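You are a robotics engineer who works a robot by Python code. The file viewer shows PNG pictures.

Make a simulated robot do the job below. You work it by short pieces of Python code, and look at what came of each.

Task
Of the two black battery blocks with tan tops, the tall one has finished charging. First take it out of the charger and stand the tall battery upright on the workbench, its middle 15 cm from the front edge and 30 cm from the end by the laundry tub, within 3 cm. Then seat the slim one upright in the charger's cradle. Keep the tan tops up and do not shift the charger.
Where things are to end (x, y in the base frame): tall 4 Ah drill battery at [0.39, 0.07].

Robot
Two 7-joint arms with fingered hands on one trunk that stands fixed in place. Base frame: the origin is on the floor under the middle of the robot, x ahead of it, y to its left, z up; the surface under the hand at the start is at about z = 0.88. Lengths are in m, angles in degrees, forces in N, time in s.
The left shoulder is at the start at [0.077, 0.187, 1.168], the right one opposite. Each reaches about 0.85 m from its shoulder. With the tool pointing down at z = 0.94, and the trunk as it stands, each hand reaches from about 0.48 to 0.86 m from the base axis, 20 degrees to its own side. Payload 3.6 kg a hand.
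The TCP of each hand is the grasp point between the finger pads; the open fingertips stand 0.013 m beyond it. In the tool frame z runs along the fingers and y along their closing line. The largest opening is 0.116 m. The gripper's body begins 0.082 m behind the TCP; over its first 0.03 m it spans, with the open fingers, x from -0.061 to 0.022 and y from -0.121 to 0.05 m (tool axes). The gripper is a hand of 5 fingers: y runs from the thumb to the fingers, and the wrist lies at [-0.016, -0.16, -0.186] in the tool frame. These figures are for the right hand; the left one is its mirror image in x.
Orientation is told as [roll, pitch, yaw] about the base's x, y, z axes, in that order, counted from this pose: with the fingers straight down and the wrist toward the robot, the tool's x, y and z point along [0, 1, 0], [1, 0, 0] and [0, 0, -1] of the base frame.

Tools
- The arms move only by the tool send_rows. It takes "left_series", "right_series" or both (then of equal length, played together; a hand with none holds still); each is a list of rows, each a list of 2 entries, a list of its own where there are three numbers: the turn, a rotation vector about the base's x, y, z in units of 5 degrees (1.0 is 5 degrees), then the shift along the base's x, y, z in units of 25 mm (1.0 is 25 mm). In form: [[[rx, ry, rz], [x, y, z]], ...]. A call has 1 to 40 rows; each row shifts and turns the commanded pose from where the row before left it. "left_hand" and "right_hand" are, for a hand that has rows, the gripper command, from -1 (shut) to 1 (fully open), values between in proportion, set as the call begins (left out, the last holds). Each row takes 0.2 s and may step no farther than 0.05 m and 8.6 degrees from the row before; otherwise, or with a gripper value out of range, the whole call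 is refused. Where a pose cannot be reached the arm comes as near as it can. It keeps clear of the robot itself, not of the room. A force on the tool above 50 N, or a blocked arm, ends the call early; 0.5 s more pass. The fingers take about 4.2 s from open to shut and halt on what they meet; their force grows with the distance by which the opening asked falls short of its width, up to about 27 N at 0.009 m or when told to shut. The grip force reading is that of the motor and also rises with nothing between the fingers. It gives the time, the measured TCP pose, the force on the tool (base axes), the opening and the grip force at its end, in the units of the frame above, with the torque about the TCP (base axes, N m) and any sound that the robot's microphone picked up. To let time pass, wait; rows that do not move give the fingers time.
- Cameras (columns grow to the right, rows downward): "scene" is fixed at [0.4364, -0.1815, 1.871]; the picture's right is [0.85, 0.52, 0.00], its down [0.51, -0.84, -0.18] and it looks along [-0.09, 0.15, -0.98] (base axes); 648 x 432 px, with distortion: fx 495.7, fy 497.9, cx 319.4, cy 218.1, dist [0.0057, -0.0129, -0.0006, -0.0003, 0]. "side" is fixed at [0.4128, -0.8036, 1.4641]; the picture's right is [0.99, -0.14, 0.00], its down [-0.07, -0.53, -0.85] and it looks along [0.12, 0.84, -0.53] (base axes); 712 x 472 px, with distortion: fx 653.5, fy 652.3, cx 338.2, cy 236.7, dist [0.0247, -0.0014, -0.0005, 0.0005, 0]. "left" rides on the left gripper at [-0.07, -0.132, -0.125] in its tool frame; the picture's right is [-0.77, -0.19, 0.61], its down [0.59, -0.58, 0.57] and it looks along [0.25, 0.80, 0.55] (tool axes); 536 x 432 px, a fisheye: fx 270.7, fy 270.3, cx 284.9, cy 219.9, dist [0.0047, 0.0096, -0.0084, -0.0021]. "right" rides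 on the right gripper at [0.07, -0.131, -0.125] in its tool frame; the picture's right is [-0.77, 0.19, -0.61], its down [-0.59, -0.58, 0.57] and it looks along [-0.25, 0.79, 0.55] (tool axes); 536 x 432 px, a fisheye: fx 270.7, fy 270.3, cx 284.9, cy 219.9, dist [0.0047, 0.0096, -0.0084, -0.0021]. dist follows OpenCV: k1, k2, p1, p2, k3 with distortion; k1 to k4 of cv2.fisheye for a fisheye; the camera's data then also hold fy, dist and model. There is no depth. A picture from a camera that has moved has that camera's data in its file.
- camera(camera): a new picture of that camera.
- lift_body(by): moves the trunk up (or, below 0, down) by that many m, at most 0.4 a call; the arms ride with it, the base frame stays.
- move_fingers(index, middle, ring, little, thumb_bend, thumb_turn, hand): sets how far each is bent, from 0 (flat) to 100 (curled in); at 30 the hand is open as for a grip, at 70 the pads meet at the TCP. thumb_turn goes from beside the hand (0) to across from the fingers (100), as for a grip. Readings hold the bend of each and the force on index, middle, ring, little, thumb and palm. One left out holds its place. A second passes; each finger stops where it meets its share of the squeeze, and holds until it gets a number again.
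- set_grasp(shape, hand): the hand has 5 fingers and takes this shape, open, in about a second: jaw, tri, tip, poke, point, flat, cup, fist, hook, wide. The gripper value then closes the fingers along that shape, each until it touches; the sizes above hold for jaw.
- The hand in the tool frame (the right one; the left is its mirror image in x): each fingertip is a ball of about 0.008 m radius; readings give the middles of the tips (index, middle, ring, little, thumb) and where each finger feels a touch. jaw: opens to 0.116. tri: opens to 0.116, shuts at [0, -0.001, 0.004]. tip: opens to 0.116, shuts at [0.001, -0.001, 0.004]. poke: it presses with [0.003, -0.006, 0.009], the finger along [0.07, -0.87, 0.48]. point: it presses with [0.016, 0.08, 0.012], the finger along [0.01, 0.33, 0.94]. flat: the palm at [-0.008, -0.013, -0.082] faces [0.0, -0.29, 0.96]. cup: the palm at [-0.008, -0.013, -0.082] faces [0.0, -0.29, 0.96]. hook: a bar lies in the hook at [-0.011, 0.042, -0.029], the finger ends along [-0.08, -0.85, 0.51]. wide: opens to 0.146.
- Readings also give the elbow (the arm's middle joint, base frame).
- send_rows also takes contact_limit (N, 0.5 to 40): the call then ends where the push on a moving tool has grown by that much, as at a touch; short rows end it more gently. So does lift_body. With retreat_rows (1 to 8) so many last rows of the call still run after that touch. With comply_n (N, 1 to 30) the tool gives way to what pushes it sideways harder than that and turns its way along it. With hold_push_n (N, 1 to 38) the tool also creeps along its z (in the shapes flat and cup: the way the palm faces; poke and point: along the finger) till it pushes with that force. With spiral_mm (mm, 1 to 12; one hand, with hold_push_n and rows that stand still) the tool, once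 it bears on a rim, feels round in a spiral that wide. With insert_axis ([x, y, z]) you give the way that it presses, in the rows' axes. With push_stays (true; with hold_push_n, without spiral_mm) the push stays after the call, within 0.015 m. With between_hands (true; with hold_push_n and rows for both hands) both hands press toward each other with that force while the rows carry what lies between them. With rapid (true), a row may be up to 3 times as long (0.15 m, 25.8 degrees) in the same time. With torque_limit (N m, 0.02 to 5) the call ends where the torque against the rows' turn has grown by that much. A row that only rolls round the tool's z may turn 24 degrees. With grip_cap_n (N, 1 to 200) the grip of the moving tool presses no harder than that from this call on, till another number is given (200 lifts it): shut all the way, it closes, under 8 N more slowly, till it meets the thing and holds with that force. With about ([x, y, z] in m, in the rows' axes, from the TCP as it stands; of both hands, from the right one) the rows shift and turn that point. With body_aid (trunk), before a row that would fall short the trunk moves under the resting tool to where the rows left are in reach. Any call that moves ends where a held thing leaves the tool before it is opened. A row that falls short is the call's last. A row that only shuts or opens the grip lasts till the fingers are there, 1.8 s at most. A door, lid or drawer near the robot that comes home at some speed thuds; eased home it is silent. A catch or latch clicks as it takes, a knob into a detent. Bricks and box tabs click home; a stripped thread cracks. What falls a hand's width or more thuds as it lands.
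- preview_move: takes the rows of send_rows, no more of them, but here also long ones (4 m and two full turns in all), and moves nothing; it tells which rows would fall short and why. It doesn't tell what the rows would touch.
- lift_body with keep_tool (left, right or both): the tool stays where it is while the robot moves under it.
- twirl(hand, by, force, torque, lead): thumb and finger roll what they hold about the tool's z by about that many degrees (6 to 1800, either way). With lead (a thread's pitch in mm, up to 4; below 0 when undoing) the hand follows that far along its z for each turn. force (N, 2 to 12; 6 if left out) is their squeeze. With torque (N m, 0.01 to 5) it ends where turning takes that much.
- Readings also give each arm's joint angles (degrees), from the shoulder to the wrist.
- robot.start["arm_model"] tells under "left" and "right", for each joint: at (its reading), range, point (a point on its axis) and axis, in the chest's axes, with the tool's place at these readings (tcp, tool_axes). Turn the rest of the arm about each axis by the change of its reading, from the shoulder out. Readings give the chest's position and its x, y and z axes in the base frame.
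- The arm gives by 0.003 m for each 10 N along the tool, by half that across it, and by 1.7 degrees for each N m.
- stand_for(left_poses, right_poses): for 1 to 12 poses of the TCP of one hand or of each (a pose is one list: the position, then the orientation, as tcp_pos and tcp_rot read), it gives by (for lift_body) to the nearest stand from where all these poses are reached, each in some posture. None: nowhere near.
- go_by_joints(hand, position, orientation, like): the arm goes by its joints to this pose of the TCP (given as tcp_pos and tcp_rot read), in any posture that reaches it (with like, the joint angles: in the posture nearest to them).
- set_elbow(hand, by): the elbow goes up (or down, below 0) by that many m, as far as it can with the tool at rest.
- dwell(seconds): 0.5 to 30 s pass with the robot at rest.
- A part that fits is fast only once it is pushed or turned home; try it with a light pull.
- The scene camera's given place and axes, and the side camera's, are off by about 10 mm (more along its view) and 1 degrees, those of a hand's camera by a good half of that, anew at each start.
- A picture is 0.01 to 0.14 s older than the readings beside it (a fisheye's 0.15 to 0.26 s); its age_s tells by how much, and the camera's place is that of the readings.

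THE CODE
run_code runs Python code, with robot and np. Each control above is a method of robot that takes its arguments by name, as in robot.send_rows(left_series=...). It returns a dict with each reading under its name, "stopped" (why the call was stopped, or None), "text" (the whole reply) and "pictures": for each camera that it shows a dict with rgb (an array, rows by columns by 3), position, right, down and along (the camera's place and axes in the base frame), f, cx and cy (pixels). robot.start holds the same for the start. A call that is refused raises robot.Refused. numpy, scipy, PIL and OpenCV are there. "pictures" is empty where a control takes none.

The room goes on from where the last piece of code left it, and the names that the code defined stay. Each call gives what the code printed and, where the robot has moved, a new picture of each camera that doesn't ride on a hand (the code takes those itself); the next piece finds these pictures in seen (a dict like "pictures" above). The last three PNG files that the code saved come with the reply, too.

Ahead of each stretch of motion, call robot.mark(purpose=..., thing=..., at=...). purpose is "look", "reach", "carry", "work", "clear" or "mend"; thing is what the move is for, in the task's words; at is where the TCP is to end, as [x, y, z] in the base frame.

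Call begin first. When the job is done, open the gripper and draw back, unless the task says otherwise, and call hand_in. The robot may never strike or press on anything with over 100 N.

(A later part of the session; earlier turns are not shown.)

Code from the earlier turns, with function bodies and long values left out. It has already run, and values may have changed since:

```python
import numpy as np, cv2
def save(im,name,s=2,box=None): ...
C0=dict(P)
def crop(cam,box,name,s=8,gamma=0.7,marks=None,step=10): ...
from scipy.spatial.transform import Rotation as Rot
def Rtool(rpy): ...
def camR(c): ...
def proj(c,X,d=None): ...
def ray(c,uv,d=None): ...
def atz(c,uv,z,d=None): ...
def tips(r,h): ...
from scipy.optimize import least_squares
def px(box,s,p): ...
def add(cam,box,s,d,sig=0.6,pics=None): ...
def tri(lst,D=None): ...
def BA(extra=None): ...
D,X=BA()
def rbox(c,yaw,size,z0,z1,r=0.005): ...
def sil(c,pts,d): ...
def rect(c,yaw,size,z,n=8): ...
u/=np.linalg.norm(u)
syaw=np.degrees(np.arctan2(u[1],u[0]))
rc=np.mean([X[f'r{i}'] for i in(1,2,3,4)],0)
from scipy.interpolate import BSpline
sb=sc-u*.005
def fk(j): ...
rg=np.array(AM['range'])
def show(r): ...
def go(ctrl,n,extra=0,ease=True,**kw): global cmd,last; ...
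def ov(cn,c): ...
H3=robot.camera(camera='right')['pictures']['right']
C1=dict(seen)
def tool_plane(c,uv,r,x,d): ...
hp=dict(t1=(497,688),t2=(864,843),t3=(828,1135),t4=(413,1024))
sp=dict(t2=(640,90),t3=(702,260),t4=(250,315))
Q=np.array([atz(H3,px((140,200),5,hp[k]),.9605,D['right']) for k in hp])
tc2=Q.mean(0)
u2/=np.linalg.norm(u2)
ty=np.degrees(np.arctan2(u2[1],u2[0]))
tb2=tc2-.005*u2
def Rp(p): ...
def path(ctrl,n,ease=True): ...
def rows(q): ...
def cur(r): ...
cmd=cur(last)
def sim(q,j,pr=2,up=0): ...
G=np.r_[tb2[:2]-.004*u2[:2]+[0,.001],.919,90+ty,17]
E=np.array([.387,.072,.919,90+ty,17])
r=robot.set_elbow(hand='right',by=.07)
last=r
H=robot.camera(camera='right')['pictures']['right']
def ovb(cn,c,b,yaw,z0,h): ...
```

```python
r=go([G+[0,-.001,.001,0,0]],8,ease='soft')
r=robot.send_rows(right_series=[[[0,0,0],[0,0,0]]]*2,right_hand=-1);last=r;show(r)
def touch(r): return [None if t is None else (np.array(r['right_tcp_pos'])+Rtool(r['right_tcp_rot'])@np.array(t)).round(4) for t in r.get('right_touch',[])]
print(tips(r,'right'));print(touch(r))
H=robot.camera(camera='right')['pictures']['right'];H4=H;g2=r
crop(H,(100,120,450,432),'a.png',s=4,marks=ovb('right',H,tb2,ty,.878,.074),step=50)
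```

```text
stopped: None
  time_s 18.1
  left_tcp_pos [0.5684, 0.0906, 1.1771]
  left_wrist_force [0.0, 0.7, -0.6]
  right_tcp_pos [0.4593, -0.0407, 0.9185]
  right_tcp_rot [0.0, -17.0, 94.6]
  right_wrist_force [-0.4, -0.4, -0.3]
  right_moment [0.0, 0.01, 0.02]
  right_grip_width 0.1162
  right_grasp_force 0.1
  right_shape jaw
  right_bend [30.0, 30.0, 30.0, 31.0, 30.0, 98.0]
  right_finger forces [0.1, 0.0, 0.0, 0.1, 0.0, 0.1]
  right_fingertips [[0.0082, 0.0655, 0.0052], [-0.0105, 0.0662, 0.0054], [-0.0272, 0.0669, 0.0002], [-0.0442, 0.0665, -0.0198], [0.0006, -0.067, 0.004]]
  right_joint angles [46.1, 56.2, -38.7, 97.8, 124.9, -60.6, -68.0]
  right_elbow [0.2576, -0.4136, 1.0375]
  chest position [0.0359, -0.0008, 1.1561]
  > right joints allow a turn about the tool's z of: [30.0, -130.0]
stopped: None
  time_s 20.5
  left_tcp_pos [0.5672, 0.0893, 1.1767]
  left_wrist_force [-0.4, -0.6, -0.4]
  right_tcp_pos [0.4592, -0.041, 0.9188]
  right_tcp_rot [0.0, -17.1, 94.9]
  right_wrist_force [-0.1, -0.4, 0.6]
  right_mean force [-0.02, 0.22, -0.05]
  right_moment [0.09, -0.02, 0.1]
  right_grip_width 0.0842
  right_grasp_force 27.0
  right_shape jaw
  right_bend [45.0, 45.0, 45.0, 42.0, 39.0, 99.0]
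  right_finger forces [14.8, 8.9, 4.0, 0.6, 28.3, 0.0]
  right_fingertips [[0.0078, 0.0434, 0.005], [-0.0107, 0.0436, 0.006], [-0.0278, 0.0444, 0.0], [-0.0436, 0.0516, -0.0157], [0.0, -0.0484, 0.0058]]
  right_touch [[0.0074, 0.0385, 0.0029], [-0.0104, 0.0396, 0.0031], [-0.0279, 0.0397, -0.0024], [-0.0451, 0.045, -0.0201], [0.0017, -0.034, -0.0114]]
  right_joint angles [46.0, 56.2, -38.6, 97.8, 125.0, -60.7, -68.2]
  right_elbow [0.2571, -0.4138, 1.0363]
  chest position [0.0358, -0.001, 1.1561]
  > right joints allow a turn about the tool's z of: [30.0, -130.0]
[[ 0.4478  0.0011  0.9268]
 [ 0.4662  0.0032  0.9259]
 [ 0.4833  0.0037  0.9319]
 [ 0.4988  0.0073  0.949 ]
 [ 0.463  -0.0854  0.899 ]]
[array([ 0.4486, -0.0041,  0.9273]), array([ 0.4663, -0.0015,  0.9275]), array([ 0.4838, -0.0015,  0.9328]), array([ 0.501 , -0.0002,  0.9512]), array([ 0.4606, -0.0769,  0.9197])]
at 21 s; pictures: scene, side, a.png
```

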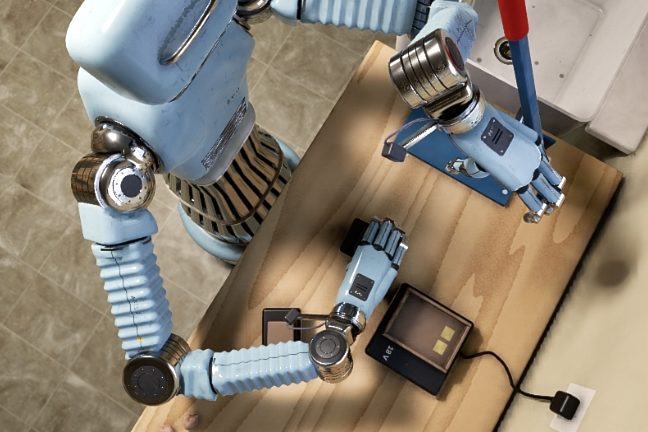

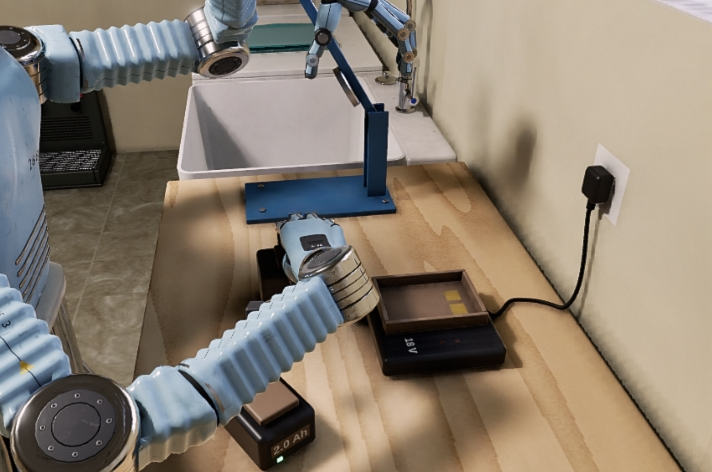

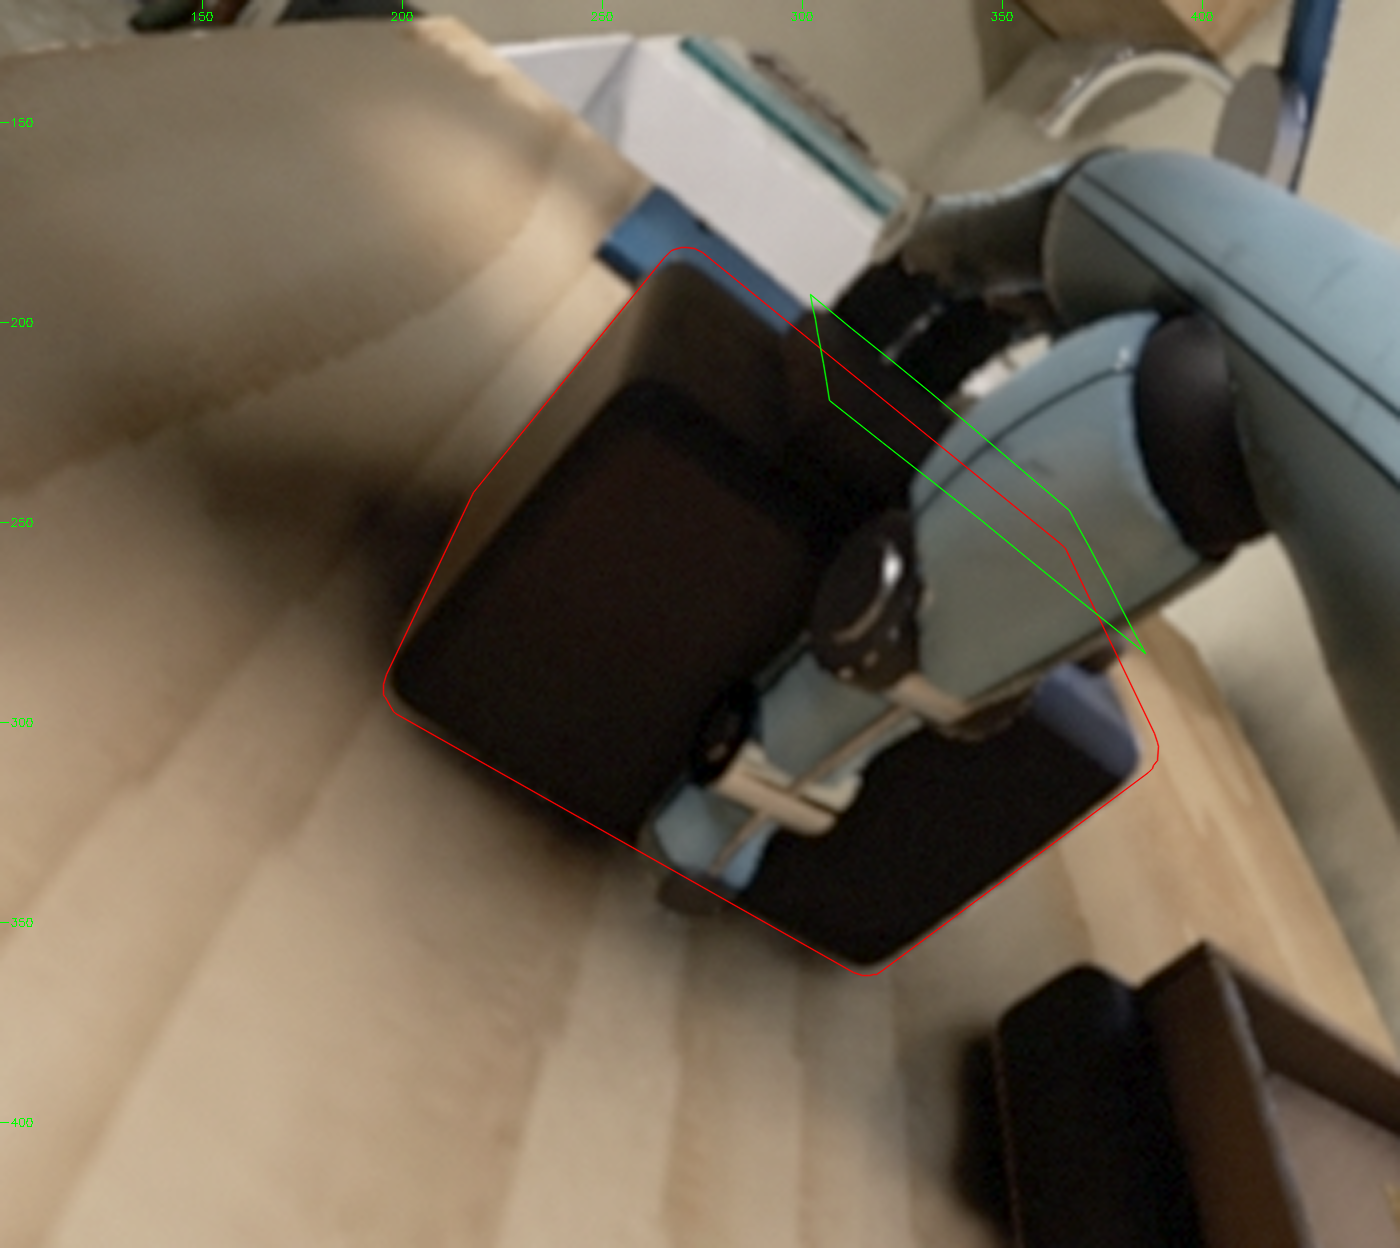

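```python
robot.mark(purpose='carry',thing='tall battery',at=[.387,.071,.919])
r=go([cmd+[0,0,.022,0,0],[.387,.071,.942,90.5,17],[.387,.071,.926,90.5,17]],12,ease='soft')
if not r['stopped']:
    H5=robot.camera(camera='right')['pictures']['right']
    r=go([[.387,.071,.915,90.5,17]],5,ease=False,contact_limit=5)
H=robot.camera(camera='right')['pictures']['right']
crop(H,(100,120,450,432),'a.png',s=3,marks=ovb('right',H4,tb2,ty,.878,.074),step=50)
```

```text
stopped: None
  time_s 23.2
  left_tcp_pos [0.5675, 0.0897, 1.1766]
  left_wrist_force [0.3, -1.0, 0.3]
  right_tcp_pos [0.3887, 0.0715, 0.9255]
  right_tcp_rot [0.2, -16.9, 90.8]
  right_wrist_force [-0.2, -1.1, -6.9]
  right_moment [-0.05, 0.05, -0.02]
  right_grip_width 0.08
  right_grasp_force 26.8
  right_shape jaw
  right_bend [45.0, 45.0, 45.0, 42.0, 40.0, 99.0]
  right_finger forces [15.4, 9.2, 4.5, 0.4, 29.5, 0.0]
  right_fingertips [[0.0083, 0.0432, 0.0049], [-0.0107, 0.0436, 0.006], [-0.0278, 0.0444, 0.0], [-0.0436, 0.0516, -0.0157], [0.0002, -0.0498, 0.005]]
  right_touch [[0.0088, 0.0389, 0.0036], [-0.0099, 0.0397, 0.0029], [-0.0275, 0.0399, -0.0027], [-0.044, 0.0456, -0.0192], [0.0017, -0.0337, -0.0107]]
  right_joint angles [50.8, 53.0, -51.4, 119.0, 101.4, -38.2, -37.8]
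  right_elbow [0.2767, -0.3905, 1.0367]
  chest position [0.0369, 0.0001, 1.157]
  > right joints allow a turn about the tool's z of: [0.0, -110.0]
stopped: stopped in row 5 (right hand): the force on the tool changed by as much as was asked; the commanded pose now lies on the row's line, as far along as the tool got
  time_s 24.8
  left_tcp_pos [0.5674, 0.0897, 1.1765]
  left_wrist_force [0.3, -0.2, -0.6]
  right_tcp_pos [0.3894, 0.0708, 0.919]
  right_tcp_rot [0.0, -17.1, 90.8]
  right_wrist_force [0.5, -0.5, -3.9]
  right_moment [0.13, -0.03, -0.02]
  right_grip_width 0.0799
  right_grasp_force 27.0
  right_shape jaw
  right_bend [45.0, 45.0, 45.0, 42.0, 40.0, 99.0]
  right_finger forces [15.6, 9.4, 4.4, 0.5, 29.5, 0.0]
  right_fingertips [[0.0088, 0.0441, 0.0046], [-0.0107, 0.0436, 0.006], [-0.0278, 0.0444, 0.0], [-0.0436, 0.0516, -0.0157], [0.0002, -0.0498, 0.005]]
  right_touch [[0.0082, 0.0385, 0.0038], [-0.0102, 0.0389, 0.0033], [-0.0283, 0.0403, -0.0026], [-0.0437, 0.0451, -0.0196], [0.0023, -0.0337, -0.0109]]
  right_joint angles [49.9, 52.7, -51.3, 118.5, 101.5, -38.2, -39.1]
  right_elbow [0.2736, -0.3963, 1.03]
  chest position [0.0368, 0.0, 1.1571]
  > right joints allow a turn about the tool's z of: [10.0, -120.0]
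  > stopped in row 5 (right hand): the force on the tool changed by as much as was asked; the commanded pose now lies on the row's line, as far along as the tool got
at 25 s; pictures: scene, side, a.png
```

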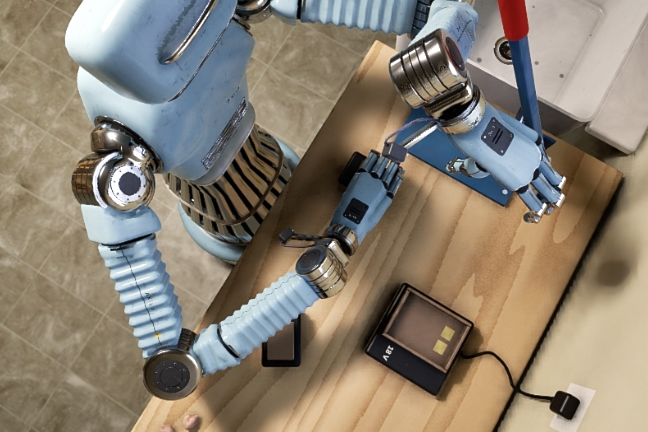

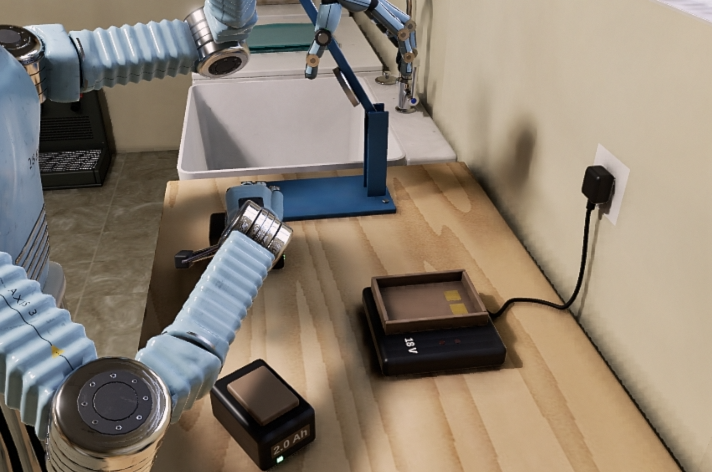

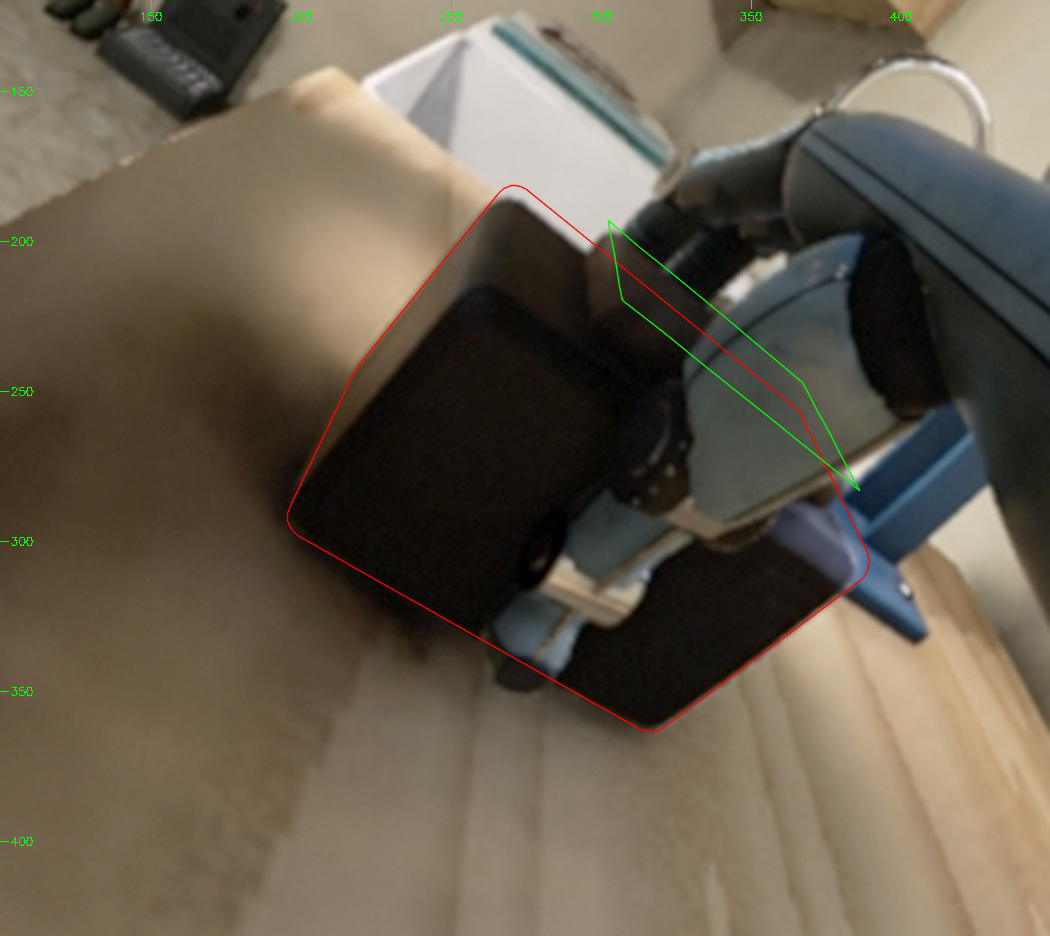

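```python
GS=np.r_[sb[:2]-.003*u[:2],.919,syaw+90,7]
up=cmd+[0,0,.125,0,0]
ctrl=[cmd+[0,0,.06,0,0],up,GS+[0,0,.125,0,0],GS+[0,0,.05,0,0]]
q=path([cmd]+ctrl,20,'soft')
j=sim(np.r_[q,path([q[-1],GS],2)[1:]],last['right_joint angles'],2)
print(robot.preview_move(right_series=rows(np.r_[q,[GS]]))['text'])
PS=np.array([rc[0]-.003,rc[1],.949,90.5,7])
sim(path([GS,GS+[0,0,.08,0,0],PS+[0,0,.05,0,0],PS],12),j,3)
```

```text
[ 0.389  0.071  0.919 90.8   17.1  ] [ 50.  53. -51. 119. 101. -38. -39.] elbow [ 0.275 -0.393  1.03 ] d slim 0.161 wrist [ 0.41 -0.14  1.05]
[ 0.389  0.071  0.935 90.8   17.1  ] [ 52.  53. -50. 120. 102. -39. -36.] elbow [ 0.279 -0.394  1.039] d slim 0.164 wrist [ 0.41 -0.14  1.07]
[ 0.389  0.071  0.98  90.8   17.1  ] [ 56.  55. -48. 122. 103. -40. -31.] elbow [ 0.29  -0.397  1.064] d slim 0.175 wrist [ 0.41 -0.14  1.11]
[ 0.39   0.048  1.031 86.836 16.425] [ 60.  62. -43. 127. 105. -41. -22.] elbow [ 0.282 -0.418  1.102] d slim 0.216 wrist [ 0.39 -0.16  1.16]
[ 0.392 -0.012  1.041 76.511 14.666] [ 54.  77. -38. 134. 105. -36. -15.] elbow [ 0.225 -0.465  1.141] d slim 0.294 wrist [ 0.36 -0.21  1.18]
[ 0.393 -0.072  1.044 66.083 12.89 ] [ 45.  94. -31. 139. 111. -28. -15.] elbow [ 0.155 -0.491  1.194] d slim 0.384 wrist [ 0.33 -0.26  1.19]
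[ 0.395 -0.133  1.043 55.648 11.113] [ 43. 114. -38. 141. 136. -16. -36.] elbow [ 0.088 -0.481  1.277] d slim 0.479 wrist [ 0.3 -0.3  1.2]
[ 0.396 -0.193  1.036 45.264  9.345] [ 56. 125. -58. 142. 150. -13. -49.] elbow [ 0.041 -0.467  1.304] d slim 0.521 wrist [ 0.28 -0.34  1.19]
[ 0.398 -0.246  1.016 36.093  7.783] [ 59. 129. -70. 141. 152. -10. -54.] elbow [ 0.018 -0.46   1.31 ] d slim 0.537 wrist [ 0.26 -0.37  1.18]
[ 0.398 -0.27   0.985 31.875  7.064] [ 61. 128. -79. 140. 151.  -5. -57.] elbow [ 0.021 -0.465  1.301] d slim 0.53 wrist [ 0.25 -0.38  1.15]
[ 0.398 -0.272  0.969 31.497  7.   ] [ 63. 126. -84. 140. 151.  -3. -59.] elbow [ 0.027 -0.471  1.292] d slim 0.523 wrist [ 0.25 -0.38  1.13]
[ 0.398 -0.272  0.919 31.497  7.   ] [  81.  120. -111.  138.  141.    3.  -60.] elbow [ 0.047 -0.486  1.259] d slim 0.494 wrist [ 0.25 -0.38  1.08]
every row is in reach
right fingertips at the last pose, as now bent (base frame): [[0.431, -0.242, 0.92], [0.441, -0.257, 0.92], [0.45, -0.272, 0.925], [0.462, -0.283, 0.942], [0.356, -0.297, 0.908]]
[ 0.398 -0.272  0.919 31.497  7.   ] [  81.  120. -111.  138.  141.    3.  -59.] elbow [ 0.047 -0.486  1.259] d slim 0.494 wrist [ 0.25 -0.38  1.08]
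[ 0.43  -0.251  0.981 39.599  7.   ] [ 67. 118. -80. 133. 140. -12. -48.] elbow [ 0.061 -0.483  1.273] d slim 0.493 wrist [ 0.3  -0.38  1.15]
[ 0.507 -0.199  0.999 59.506  7.   ] [ 74.  96. -74. 110. 144. -34. -58.] elbow [ 0.172 -0.481  1.227] d slim 0.393 wrist [ 0.43 -0.36  1.16]
[ 0.585 -0.147  0.991 79.668  7.   ] [ 79.  69. -72.  75. 146. -60. -73.] elbow [ 0.293 -0.416  1.179] d slim 0.274 wrist [ 0.57 -0.33  1.16]
[ 0.627 -0.119  0.949 90.5    7.   ] [ 82.  48. -72.  43. 146. -78. -89.] elbow [ 0.358 -0.327  1.144] d slim 0.208 wrist [ 0.64 -0.3   1.11]
at 25 s; pictures: scene, side
```

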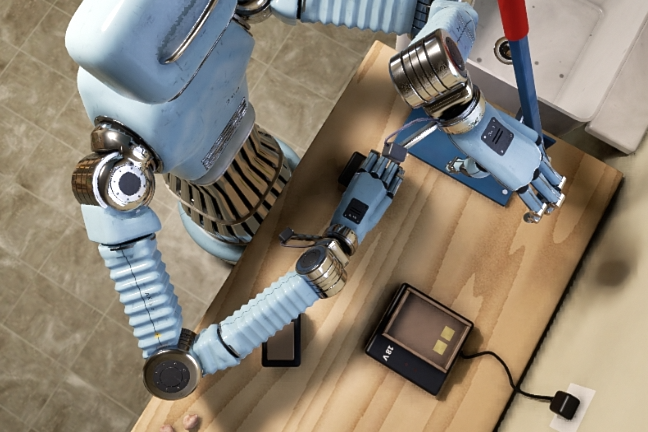

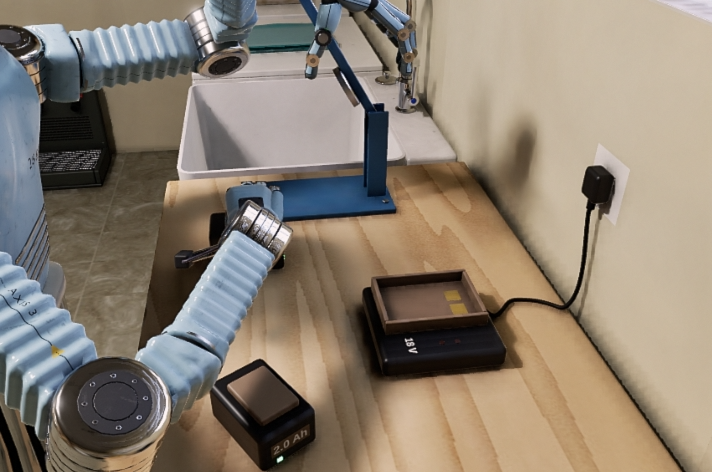

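```python
V={}
V['a']=[cmd+[0,0,.055,0,0],cmd+[0,0,.105,0,0],[.41,-.08,1.02,90,5],[.41,-.27,1.01,60,5],GS+[0,0,.075,0,0],GS+[0,0,.05,0,0]]
V['b']=[cmd+[0,0,.055,0,0],cmd+[0,0,.105,0,0],[.40,-.04,1.02,85,3],GS+[0,0,.095,0,0],GS+[0,0,.05,0,0]]
V['c']=[cmd+[0,0,.055,0,0],cmd+[0,0,.105,0,0],[.42,-.03,1.02,50,5],GS+[0,0,.095,0,0],GS+[0,0,.05,0,0]]
for k,c in V.items():
    q=path([cmd]+c,20,'soft');print(k)
    j=sim(np.r_[q,path([q[-1],GS],2)[1:]],last['right_joint angles'],3)
```

```text
a
[ 0.389  0.071  0.919 90.8   17.1  ] [ 50.  53. -51. 119. 101. -38. -39.] elbow [ 0.275 -0.393  1.03 ] d slim 0.161 wrist [ 0.41 -0.14  1.05]
[ 0.389  0.071  0.956 90.8   17.1  ] [ 54.  54. -49. 121. 102. -40. -34.] elbow [ 0.284 -0.396  1.051] d slim 0.169 wrist [ 0.41 -0.14  1.09]
[ 0.395  0.027  1.021 90.565 13.553] [ 59.  63. -41. 123. 112. -48. -31.] elbow [ 0.279 -0.42   1.1  ] d slim 0.216 wrist [ 0.41 -0.17  1.17]
[ 0.407 -0.084  1.019 86.402  6.533] [ 50.  78. -32. 120. 124. -56. -42.] elbow [ 0.214 -0.47   1.135] d slim 0.299 wrist [ 0.41 -0.27  1.19]
[ 0.41  -0.188  1.014 72.935  5.005] [ 25.  99. -18. 120. 140. -48. -57.] elbow [ 0.12  -0.497  1.203] d slim 0.415 wrist [ 0.37 -0.36  1.19]
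[ 0.406 -0.266  1.005 51.993  5.612] [ 60. 122. -70. 126. 164. -31. -77.] elbow [ 0.05  -0.476  1.288] d slim 0.507 wrist [ 0.31 -0.42  1.18]
[ 0.399 -0.272  0.984 33.206  6.88 ] [ 59. 128. -77. 139. 164.  -7. -70.] elbow [ 0.024 -0.465  1.302] d slim 0.53 wrist [ 0.26 -0.38  1.15]
[ 0.398 -0.272  0.944 31.497  7.   ] [ 69. 123. -94. 139. 161.   0. -74.] elbow [ 0.037 -0.479  1.276] d slim 0.509 wrist [ 0.25 -0.38  1.11]
[ 0.398 -0.272  0.919 31.497  7.   ] [  85.  120. -114.  137.  154.    2.  -73.] elbow [ 0.045 -0.487  1.257] d slim 0.494 wrist [ 0.25 -0.38  1.08]
b
[ 0.389  0.071  0.919 90.8   17.1  ] [ 50.  53. -51. 119. 101. -38. -39.] elbow [ 0.275 -0.393  1.03 ] d slim 0.161 wrist [ 0.41 -0.14  1.05]
[ 0.389  0.071  0.954 90.8   17.1  ] [ 53.  54. -49. 121. 102. -39. -34.] elbow [ 0.284 -0.396  1.05 ] d slim 0.168 wrist [ 0.41 -0.14  1.08]
[ 0.392  0.039  1.021 89.154 13.1  ] [ 61.  62. -44. 124. 108. -45. -25.] elbow [ 0.286 -0.415  1.105] d slim 0.214 wrist [ 0.41 -0.16  1.17]
[ 0.398 -0.054  1.02  79.175  5.286] [ 55.  79. -38. 129. 113. -47. -24.] elbow [ 0.22  -0.468  1.152] d slim 0.307 wrist [ 0.38 -0.23  1.19]
[ 0.399 -0.139  1.017 62.146  4.75 ] [ 41. 104. -33. 135. 124. -30. -30.] elbow [ 0.118 -0.491  1.235] d slim 0.435 wrist [ 0.33 -0.3   1.19]
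[ 0.399 -0.219  1.011 43.851  6.076] [ 51. 124. -59. 139. 150. -13. -53.] elbow [ 0.046 -0.467  1.305] d slim 0.518 wrist [ 0.28 -0.35  1.18]
[ 0.398 -0.268  0.984 32.365  6.935] [ 60. 128. -78. 140. 154.  -5. -60.] elbow [ 0.023 -0.466  1.301] d slim 0.529 wrist [ 0.25 -0.38  1.15]
[ 0.398 -0.272  0.944 31.497  7.   ] [ 69. 123. -94. 139. 151.   0. -64.] elbow [ 0.037 -0.479  1.276] d slim 0.509 wrist [ 0.25 -0.38  1.11]
[ 0.398 -0.272  0.919 31.497  7.   ] [  82.  120. -111.  138.  144.    3.  -62.] elbow [ 0.046 -0.486  1.259] d slim 0.494 wrist [ 0.25 -0.38  1.08]
c
[ 0.389  0.071  0.919 90.8   17.1  ] [ 50.  53. -51. 119. 101. -38. -39.] elbow [ 0.275 -0.393  1.03 ] d slim 0.161 wrist [ 0.41 -0.14  1.05]
[ 0.389  0.071  0.954 90.8   17.1  ] [ 54.  54. -49. 121. 102. -39. -34.] elbow [ 0.284 -0.396  1.05 ] d slim 0.169 wrist [ 0.41 -0.14  1.09]
[ 0.395  0.051  1.02  82.67  14.689] [ 61.  63. -46. 129.  96. -39. -12.] elbow [ 0.284 -0.417  1.105] d slim 0.217 wrist [ 0.39 -0.15  1.16]
[ 0.411 -0.009  1.021 60.844  8.453] [ 58.  73. -41. 140.  73. -46.  24.] elbow [ 0.246 -0.451  1.135] d slim 0.272 wrist [ 0.33 -0.18  1.18]
[ 0.413 -0.1    1.018 45.54   5.91 ] [ 29.  64.  -3. 144.  72. -70.  21.] elbow [ 0.184 -0.46   1.042] d slim 0.266 wrist [ 0.3  -0.24  1.19]
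[ 0.405 -0.203  1.013 36.756  6.432] [ -3.  73.  25. 142.  82. -59.  10.] elbow [ 0.064 -0.496  1.07 ] d slim 0.389 wrist [ 0.27 -0.32  1.18]
[ 0.399 -0.268  0.984 31.822  6.965] [-15.  64.  34. 137.  84. -60.  -3.] elbow [ 0.008 -0.48   1.034] d slim 0.416 wrist [ 0.25 -0.38  1.15]
[ 0.398 -0.272  0.944 31.497  7.   ] [-17.  59.  29. 136.  80. -56.  -8.] elbow [-0.007 -0.468  1.015] d slim 0.419 wrist [ 0.25 -0.38  1.11]
[ 0.398 -0.272  0.919 31.497  7.   ] [-18.  57.  25. 135.  77. -54. -11.] elbow [-0.014 -0.46   1.004] d slim 0.42 wrist [ 0.25 -0.38  1.08]
at 25 s; pictures: none, as the robot has not moved
```

```python
robot.mark(purpose='clear',thing='tall battery',at=[float(v) for v in cmd[:3]])
r=robot.send_rows(right_series=[[[0,0,0],[0,0,0]]],right_hand=1);last=r
print(r['right_grip_width'],r['right_finger forces'],r['right_tcp_pos'],r['stopped'])
assert r['right_grip_width']>.105
robot.mark(purpose='reach',thing='slim battery',at=[float(v) for v in GS[:3]])
r=go(V['b'],20,ease='soft')
H=robot.camera(camera='right')['pictures']['right'];H6=H
crop(H,(100,170,400,432),'a.png',s=5,marks=ovb('right',H,sb,syaw,.878,.052),step=50)
```

```text
0.1145 [0.1, 0.1, 0.0, 0.1, 0.0, 0.0] [0.3897, 0.0707, 0.9187] None
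stopped: None
  time_s 31.0
  left_tcp_pos [0.5671, 0.0895, 1.1768]
  left_wrist_force [0.8, -0.7, 0.6]
  right_tcp_pos [0.3972, -0.2713, 0.9695]
  right_tcp_rot [-0.1, -7.0, 31.7]
  right_wrist_force [0.1, -0.5, 0.6]
  right_moment [0.03, -0.01, 0.0]
  right_grip_width 0.1145
  right_grasp_force 0.0
  right_shape jaw
  right_bend [30.0, 30.0, 30.0, 33.0, 18.0, 98.0]
  right_finger forces [0.0, 0.1, 0.0, 0.1, 0.1, 0.0]
  right_fingertips [[0.0083, 0.0648, 0.0051], [-0.0097, 0.0656, 0.0039], [-0.0284, 0.0661, -0.0007], [-0.0429, 0.0635, -0.0172], [0.0003, -0.0651, 0.0042]]
  right_joint angles [63.0, 125.7, -84.1, 139.9, 150.7, -2.5, -59.8]
  right_elbow [0.0255, -0.4692, 1.2939]
  chest position [0.0348, 0.0006, 1.1574]
  > right joints allow a turn about the tool's z of: [0.0, 0.0]
at 31 s; pictures: scene, side, a.png
```

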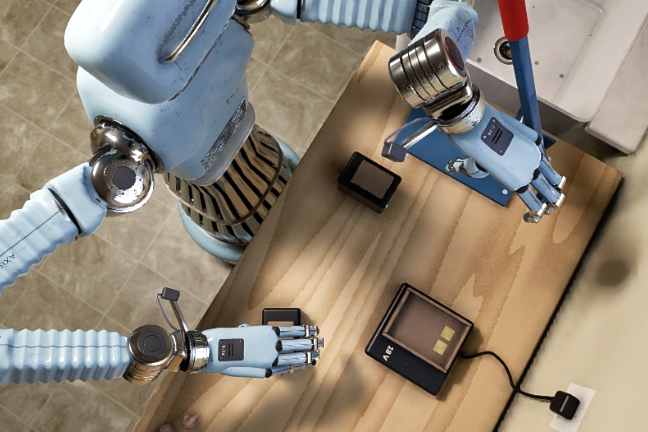

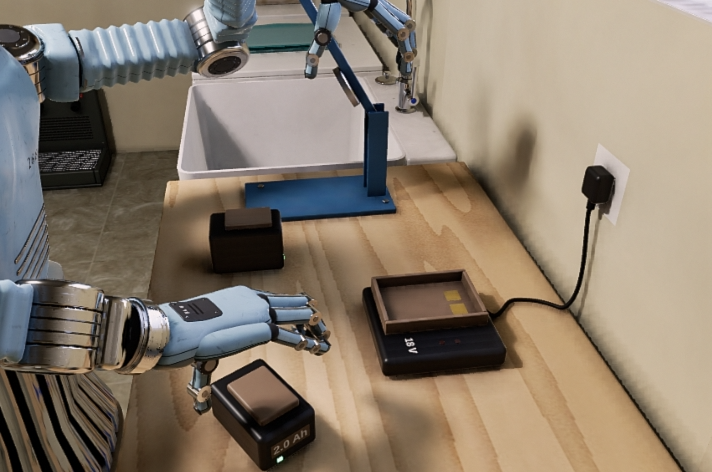

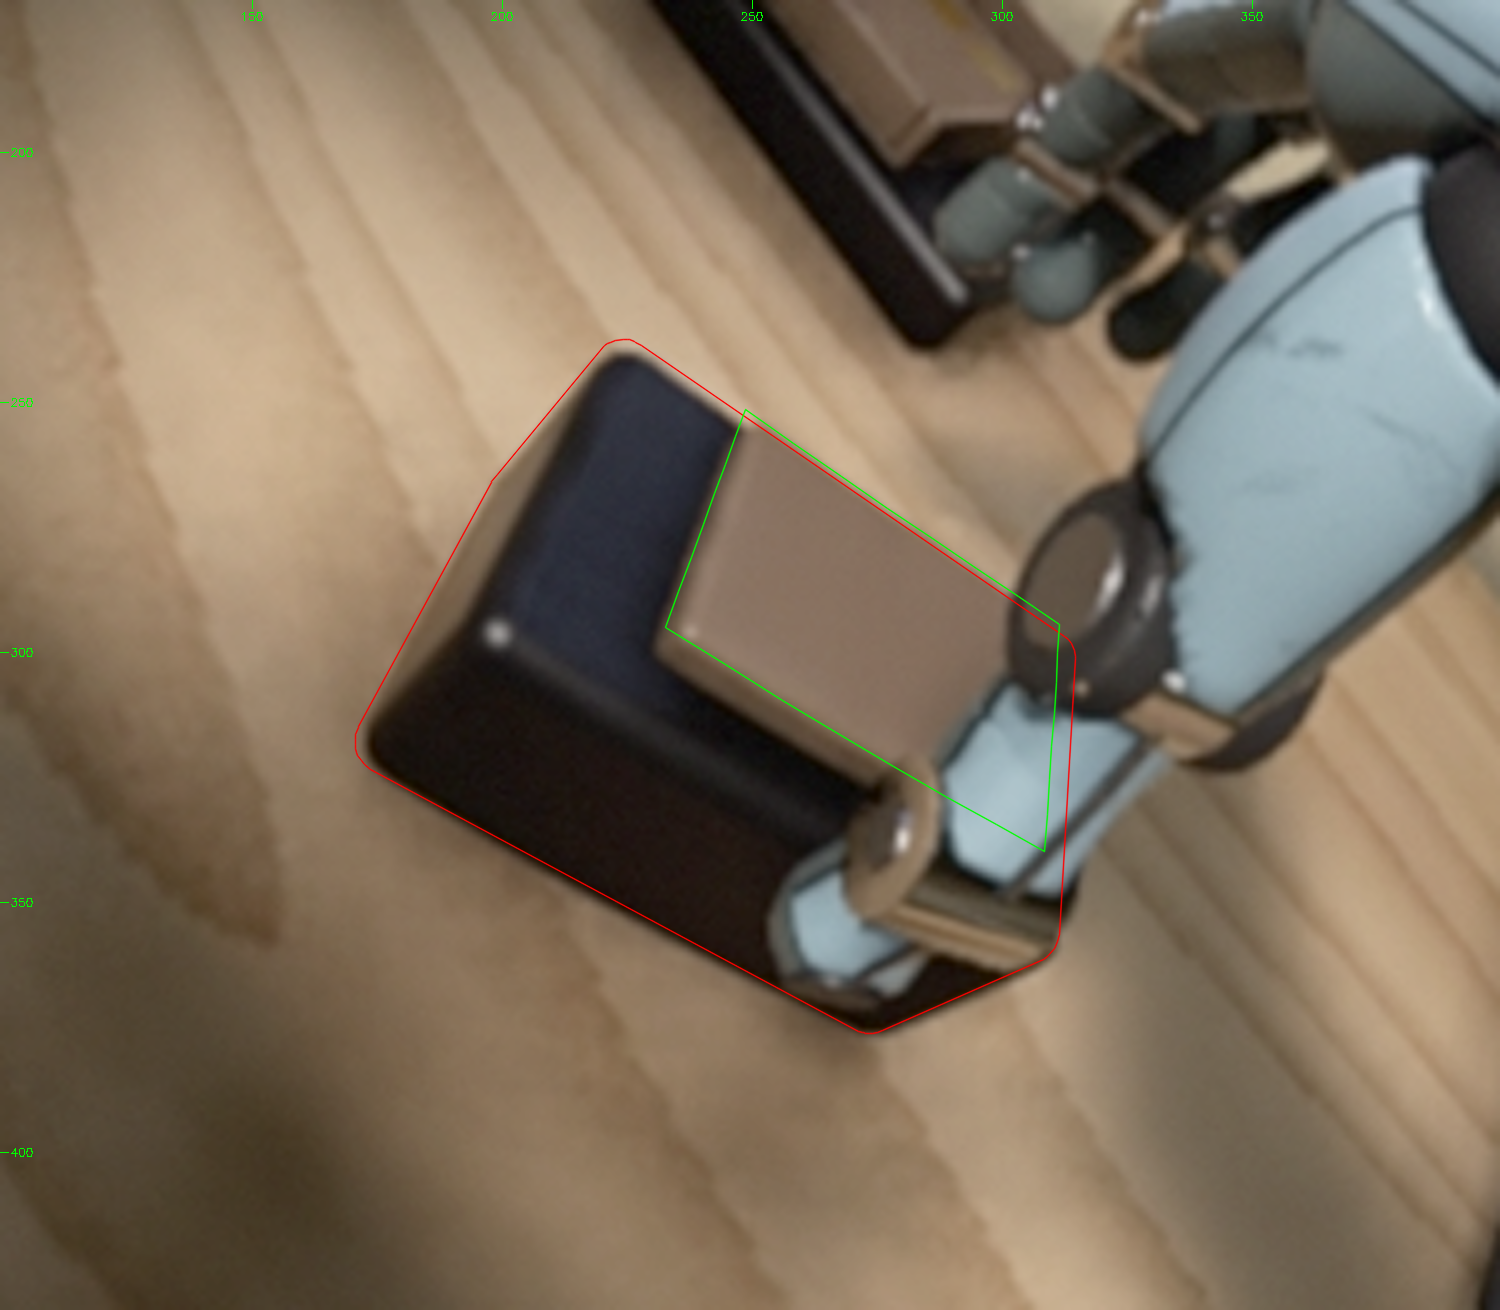

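```python
yv=np.array([np.cos(np.radians(GS[3])),np.sin(np.radians(GS[3]))])
GS2=GS.copy();GS2[:2]-=.0015*yv;GS2[2]=.918
r=go([GS2],6,ease='soft')
r=robot.send_rows(right_series=[[[0,0,0],[0,0,0]]]*2,right_hand=-1);last=r;show(r)
print(tips(r,'right'));print(touch(r))
H=robot.camera(camera='right')['pictures']['right'];H7=H;g3=r
crop(H,(130,150,430,400),'a.png',s=5,marks=ovb('right',H,sb,syaw,.878,.051),step=50)
```

```text
stopped: None
  time_s 32.6
  left_tcp_pos [0.5672, 0.0894, 1.1767]
  left_wrist_force [-0.1, -0.8, 0.2]
  right_tcp_pos [0.3969, -0.2737, 0.9191]
  right_tcp_rot [-0.2, -7.0, 31.7]
  right_wrist_force [0.3, -0.2, -0.5]
  right_moment [0.0, 0.0, 0.02]
  right_grip_width 0.1145
  right_grasp_force 0.1
  right_shape jaw
  right_bend [30.0, 30.0, 30.0, 33.0, 18.0, 98.0]
  right_finger forces [0.0, 0.0, 0.1, 0.0, 0.1, 0.0]
  right_fingertips [[0.0083, 0.0648, 0.0051], [-0.0097, 0.0656, 0.0039], [-0.0284, 0.0661, -0.0007], [-0.0429, 0.0635, -0.0172], [0.0003, -0.0651, 0.0042]]
  right_joint angles [85.1, 119.9, -115.0, 137.3, 142.6, 2.3, -62.2]
  right_elbow [0.0413, -0.4869, 1.2595]
  chest position [0.0348, 0.0005, 1.1574]
  > right joints allow a turn about the tool's z of: [0.0, 0.0]
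stopped: None
  time_s 35.4
  left_tcp_pos [0.5667, 0.0895, 1.177]
  left_wrist_force [0.2, 0.5, 0.9]
  right_tcp_pos [0.3971, -0.2734, 0.9192]
  right_tcp_rot [-0.2, -7.2, 31.6]
  right_wrist_force [-1.9, 0.0, 1.5]
  right_mean force [-0.28, -0.04, 0.01]
  right_moment [0.02, -0.14, -0.02]
  right_grip_width 0.0795
  right_grasp_force 26.4
  right_shape jaw
  right_bend [44.0, 44.0, 44.0, 47.0, 42.0, 99.0]
  right_finger forces [15.1, 8.2, 4.7, 0.0, 28.8, 0.0]
  right_fingertips [[0.008, 0.0453, 0.0043], [-0.0104, 0.0457, 0.0036], [-0.0292, 0.0462, 0.001], [-0.0424, 0.0441, -0.016], [0.0001, -0.0478, 0.0054]]
  right_touch [[0.0079, 0.0404, 0.0045], [-0.0104, 0.0413, 0.0041], [-0.0274, 0.0408, -0.0004], None, [0.0019, -0.0319, -0.0143]]
  right_joint angles [86.4, 119.8, -116.4, 137.2, 142.1, 2.3, -61.9]
  right_elbow [0.041, -0.4886, 1.2551]
  chest position [0.0344, 0.0007, 1.1575]
  > right joints allow a turn about the tool's z of: [0.0, 0.0]
[[ 0.4317 -0.2428  0.9206]
 [ 0.4416 -0.2583  0.9214]
 [ 0.4515 -0.2742  0.9241]
 [ 0.4548 -0.2876  0.9407]
 [ 0.3572 -0.2978  0.9079]]
[array([ 0.4276, -0.2454,  0.9198]), array([ 0.4379, -0.2605,  0.9203]), array([ 0.4459, -0.2756,  0.9248]), None, array([ 0.3676, -0.2893,  0.9294])]
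at 35 s; pictures: scene, side, a.png
```

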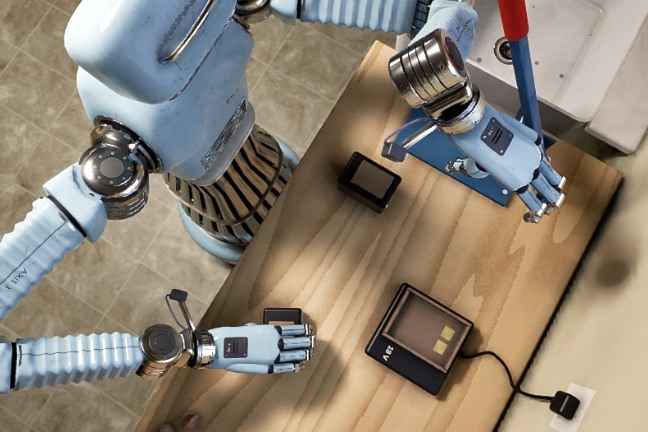

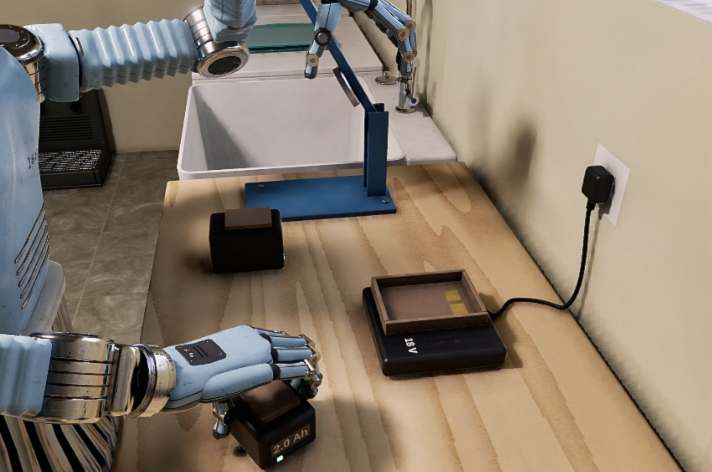

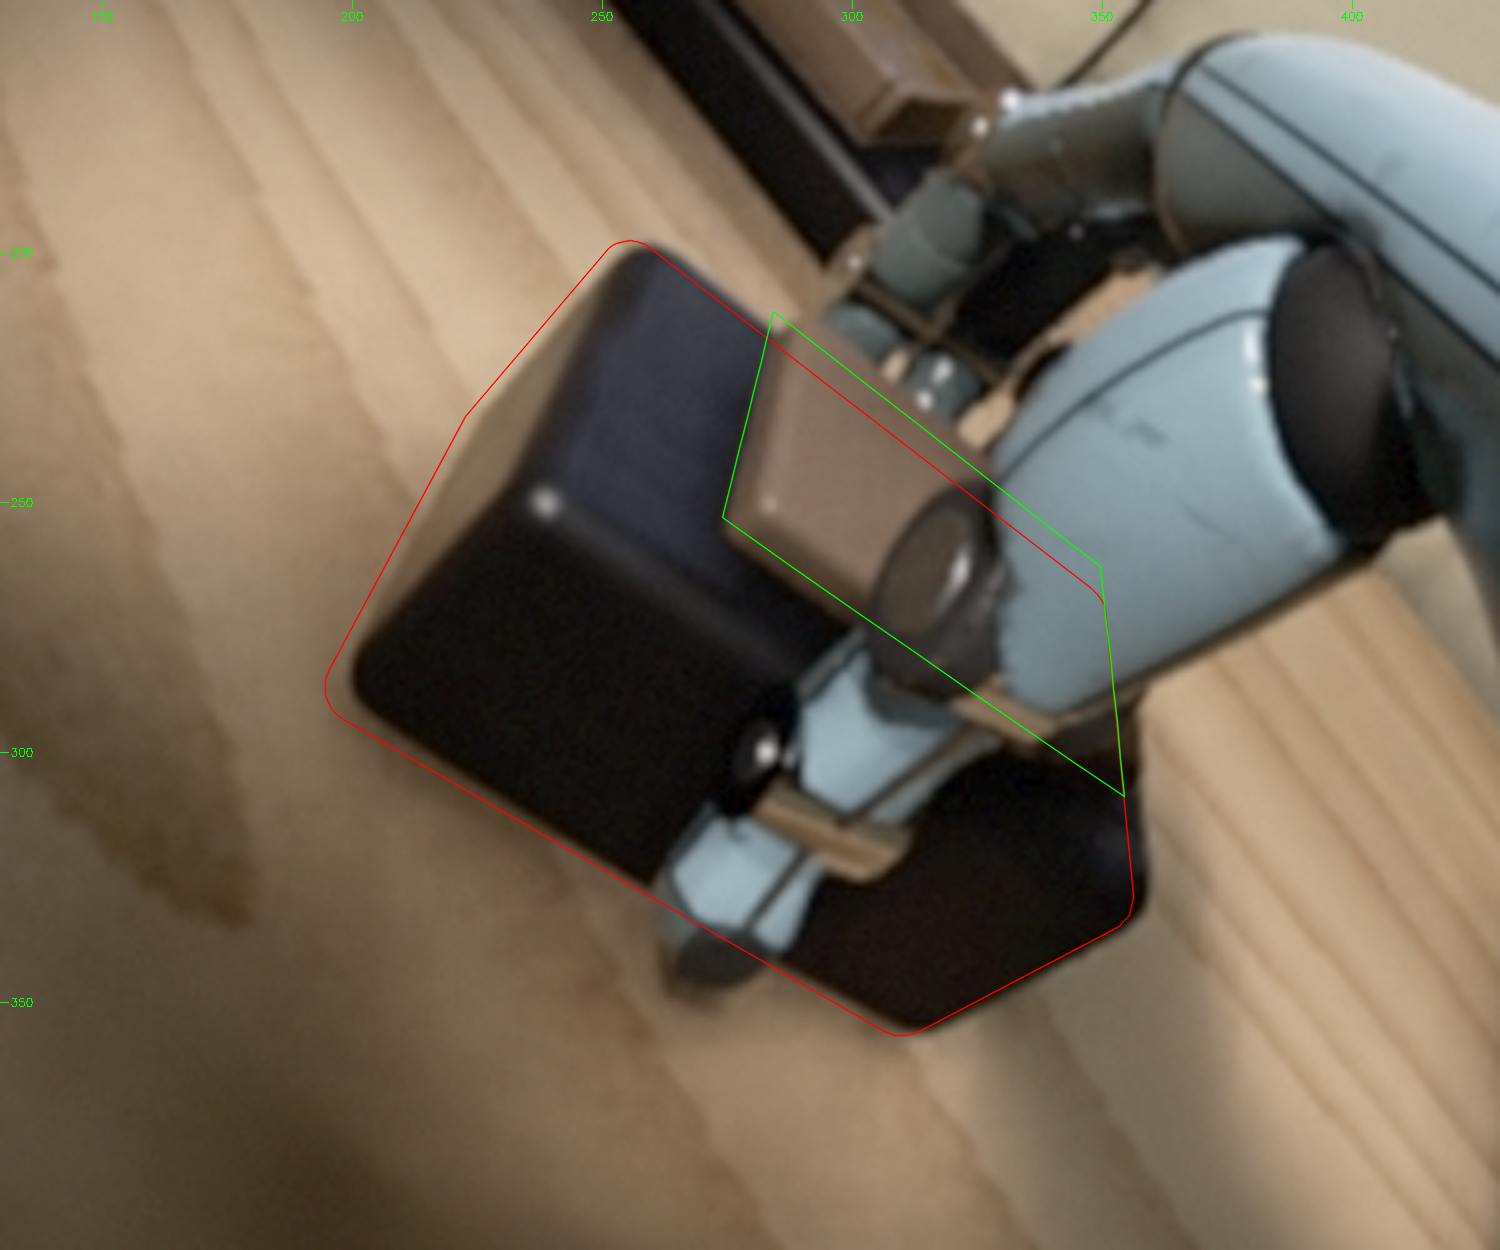

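```python
import time
robot.mark(purpose='carry',thing='slim battery',at=[float(v) for v in PS[:3]])
r=go([cmd+[0,0,.015,0,0]],3,ease=False)
Ha=robot.camera(camera='right')['pictures']['right']
time.sleep(1.2)
rr=robot.camera(camera='right');Hb=rr['pictures']['right'];print(rr.get('time_s'))
def shift(A,B,pts,w=9):
    a=cv2.cvtColor(A['rgb'],cv2.COLOR_RGB2GRAY);b=cv2.cvtColor(B['rgb'],cv2.COLOR_RGB2GRAY);out=[]
    for x,y in pts:
        t=cv2.resize(a[y-w:y+w,x-w:x+w],None,fx=8,fy=8,interpolation=cv2.INTER_CUBIC);m=w+8
        s=cv2.resize(b[y-m:y+m,x-m:x+m],None,fx=8,fy=8,interpolation=cv2.INTER_CUBIC)
        _,v,_,l=cv2.minMaxLoc(cv2.matchTemplate(s,t,cv2.TM_CCOEFF_NORMED));out.append((l[0]/8-8,l[1]/8-8,round(v,2)))
    return out
FP=[(258,200),(277,255),(202,286),(313,353),(357,330)]
print(shift(H7,Ha,FP));print(shift(Ha,Hb,FP))
crop(Hb,(130,150,430,400),'a.png',s=4,marks=ovb('right',H7,sb,syaw,.878,.051),step=50)
```

```text
stopped: None
  time_s 36.3
  left_tcp_pos [0.5673, 0.0893, 1.1768]
  left_wrist_force [-0.6, -0.1, 0.5]
  right_tcp_pos [0.3961, -0.2729, 0.9336]
  right_tcp_rot [-0.1, -6.8, 31.7]
  right_wrist_force [-0.6, -0.5, -3.0]
  right_moment [-0.01, 0.02, 0.04]
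  right_grip_width 0.0795
  right_grasp_force 26.6
  right_shape jaw
  right_bend [44.0, 44.0, 44.0, 47.0, 42.0, 99.0]
  right_finger forces [15.4, 8.4, 4.8, 0.2, 28.6, 0.0]
  right_fingertips [[0.008, 0.0453, 0.0043], [-0.0104, 0.0457, 0.0036], [-0.0292, 0.0462, 0.001], [-0.0424, 0.0441, -0.016], [0.0001, -0.0478, 0.0054]]
  right_touch [[0.0079, 0.041, 0.0041], [-0.0098, 0.0415, 0.0036], [-0.028, 0.0415, -0.0006], None, [0.0019, -0.0307, -0.0139]]
  right_joint angles [75.5, 121.4, -102.9, 138.4, 145.4, 1.0, -61.8]
  right_elbow [0.0376, -0.4818, 1.2695]
  chest position [0.035, 0.0005, 1.1574]
  > right joints allow a turn about the tool's z of: [0.0, 0.0]
None
[(0.0, 0.125, 0.98), (0.125, 0.125, 1.0), (0.0, -0.125, 0.99), (-0.125, 0.125, 0.97), (-0.25, 0.5, 0.99)]
[(0.0, 0.0, 1.0), (0.0, 0.0, 1.0), (0.0, 0.0, 1.0), (0.0, 0.0, 1.0), (0.0, 0.0, 1.0)]
at 36 s; pictures: scene, side, a.png
```

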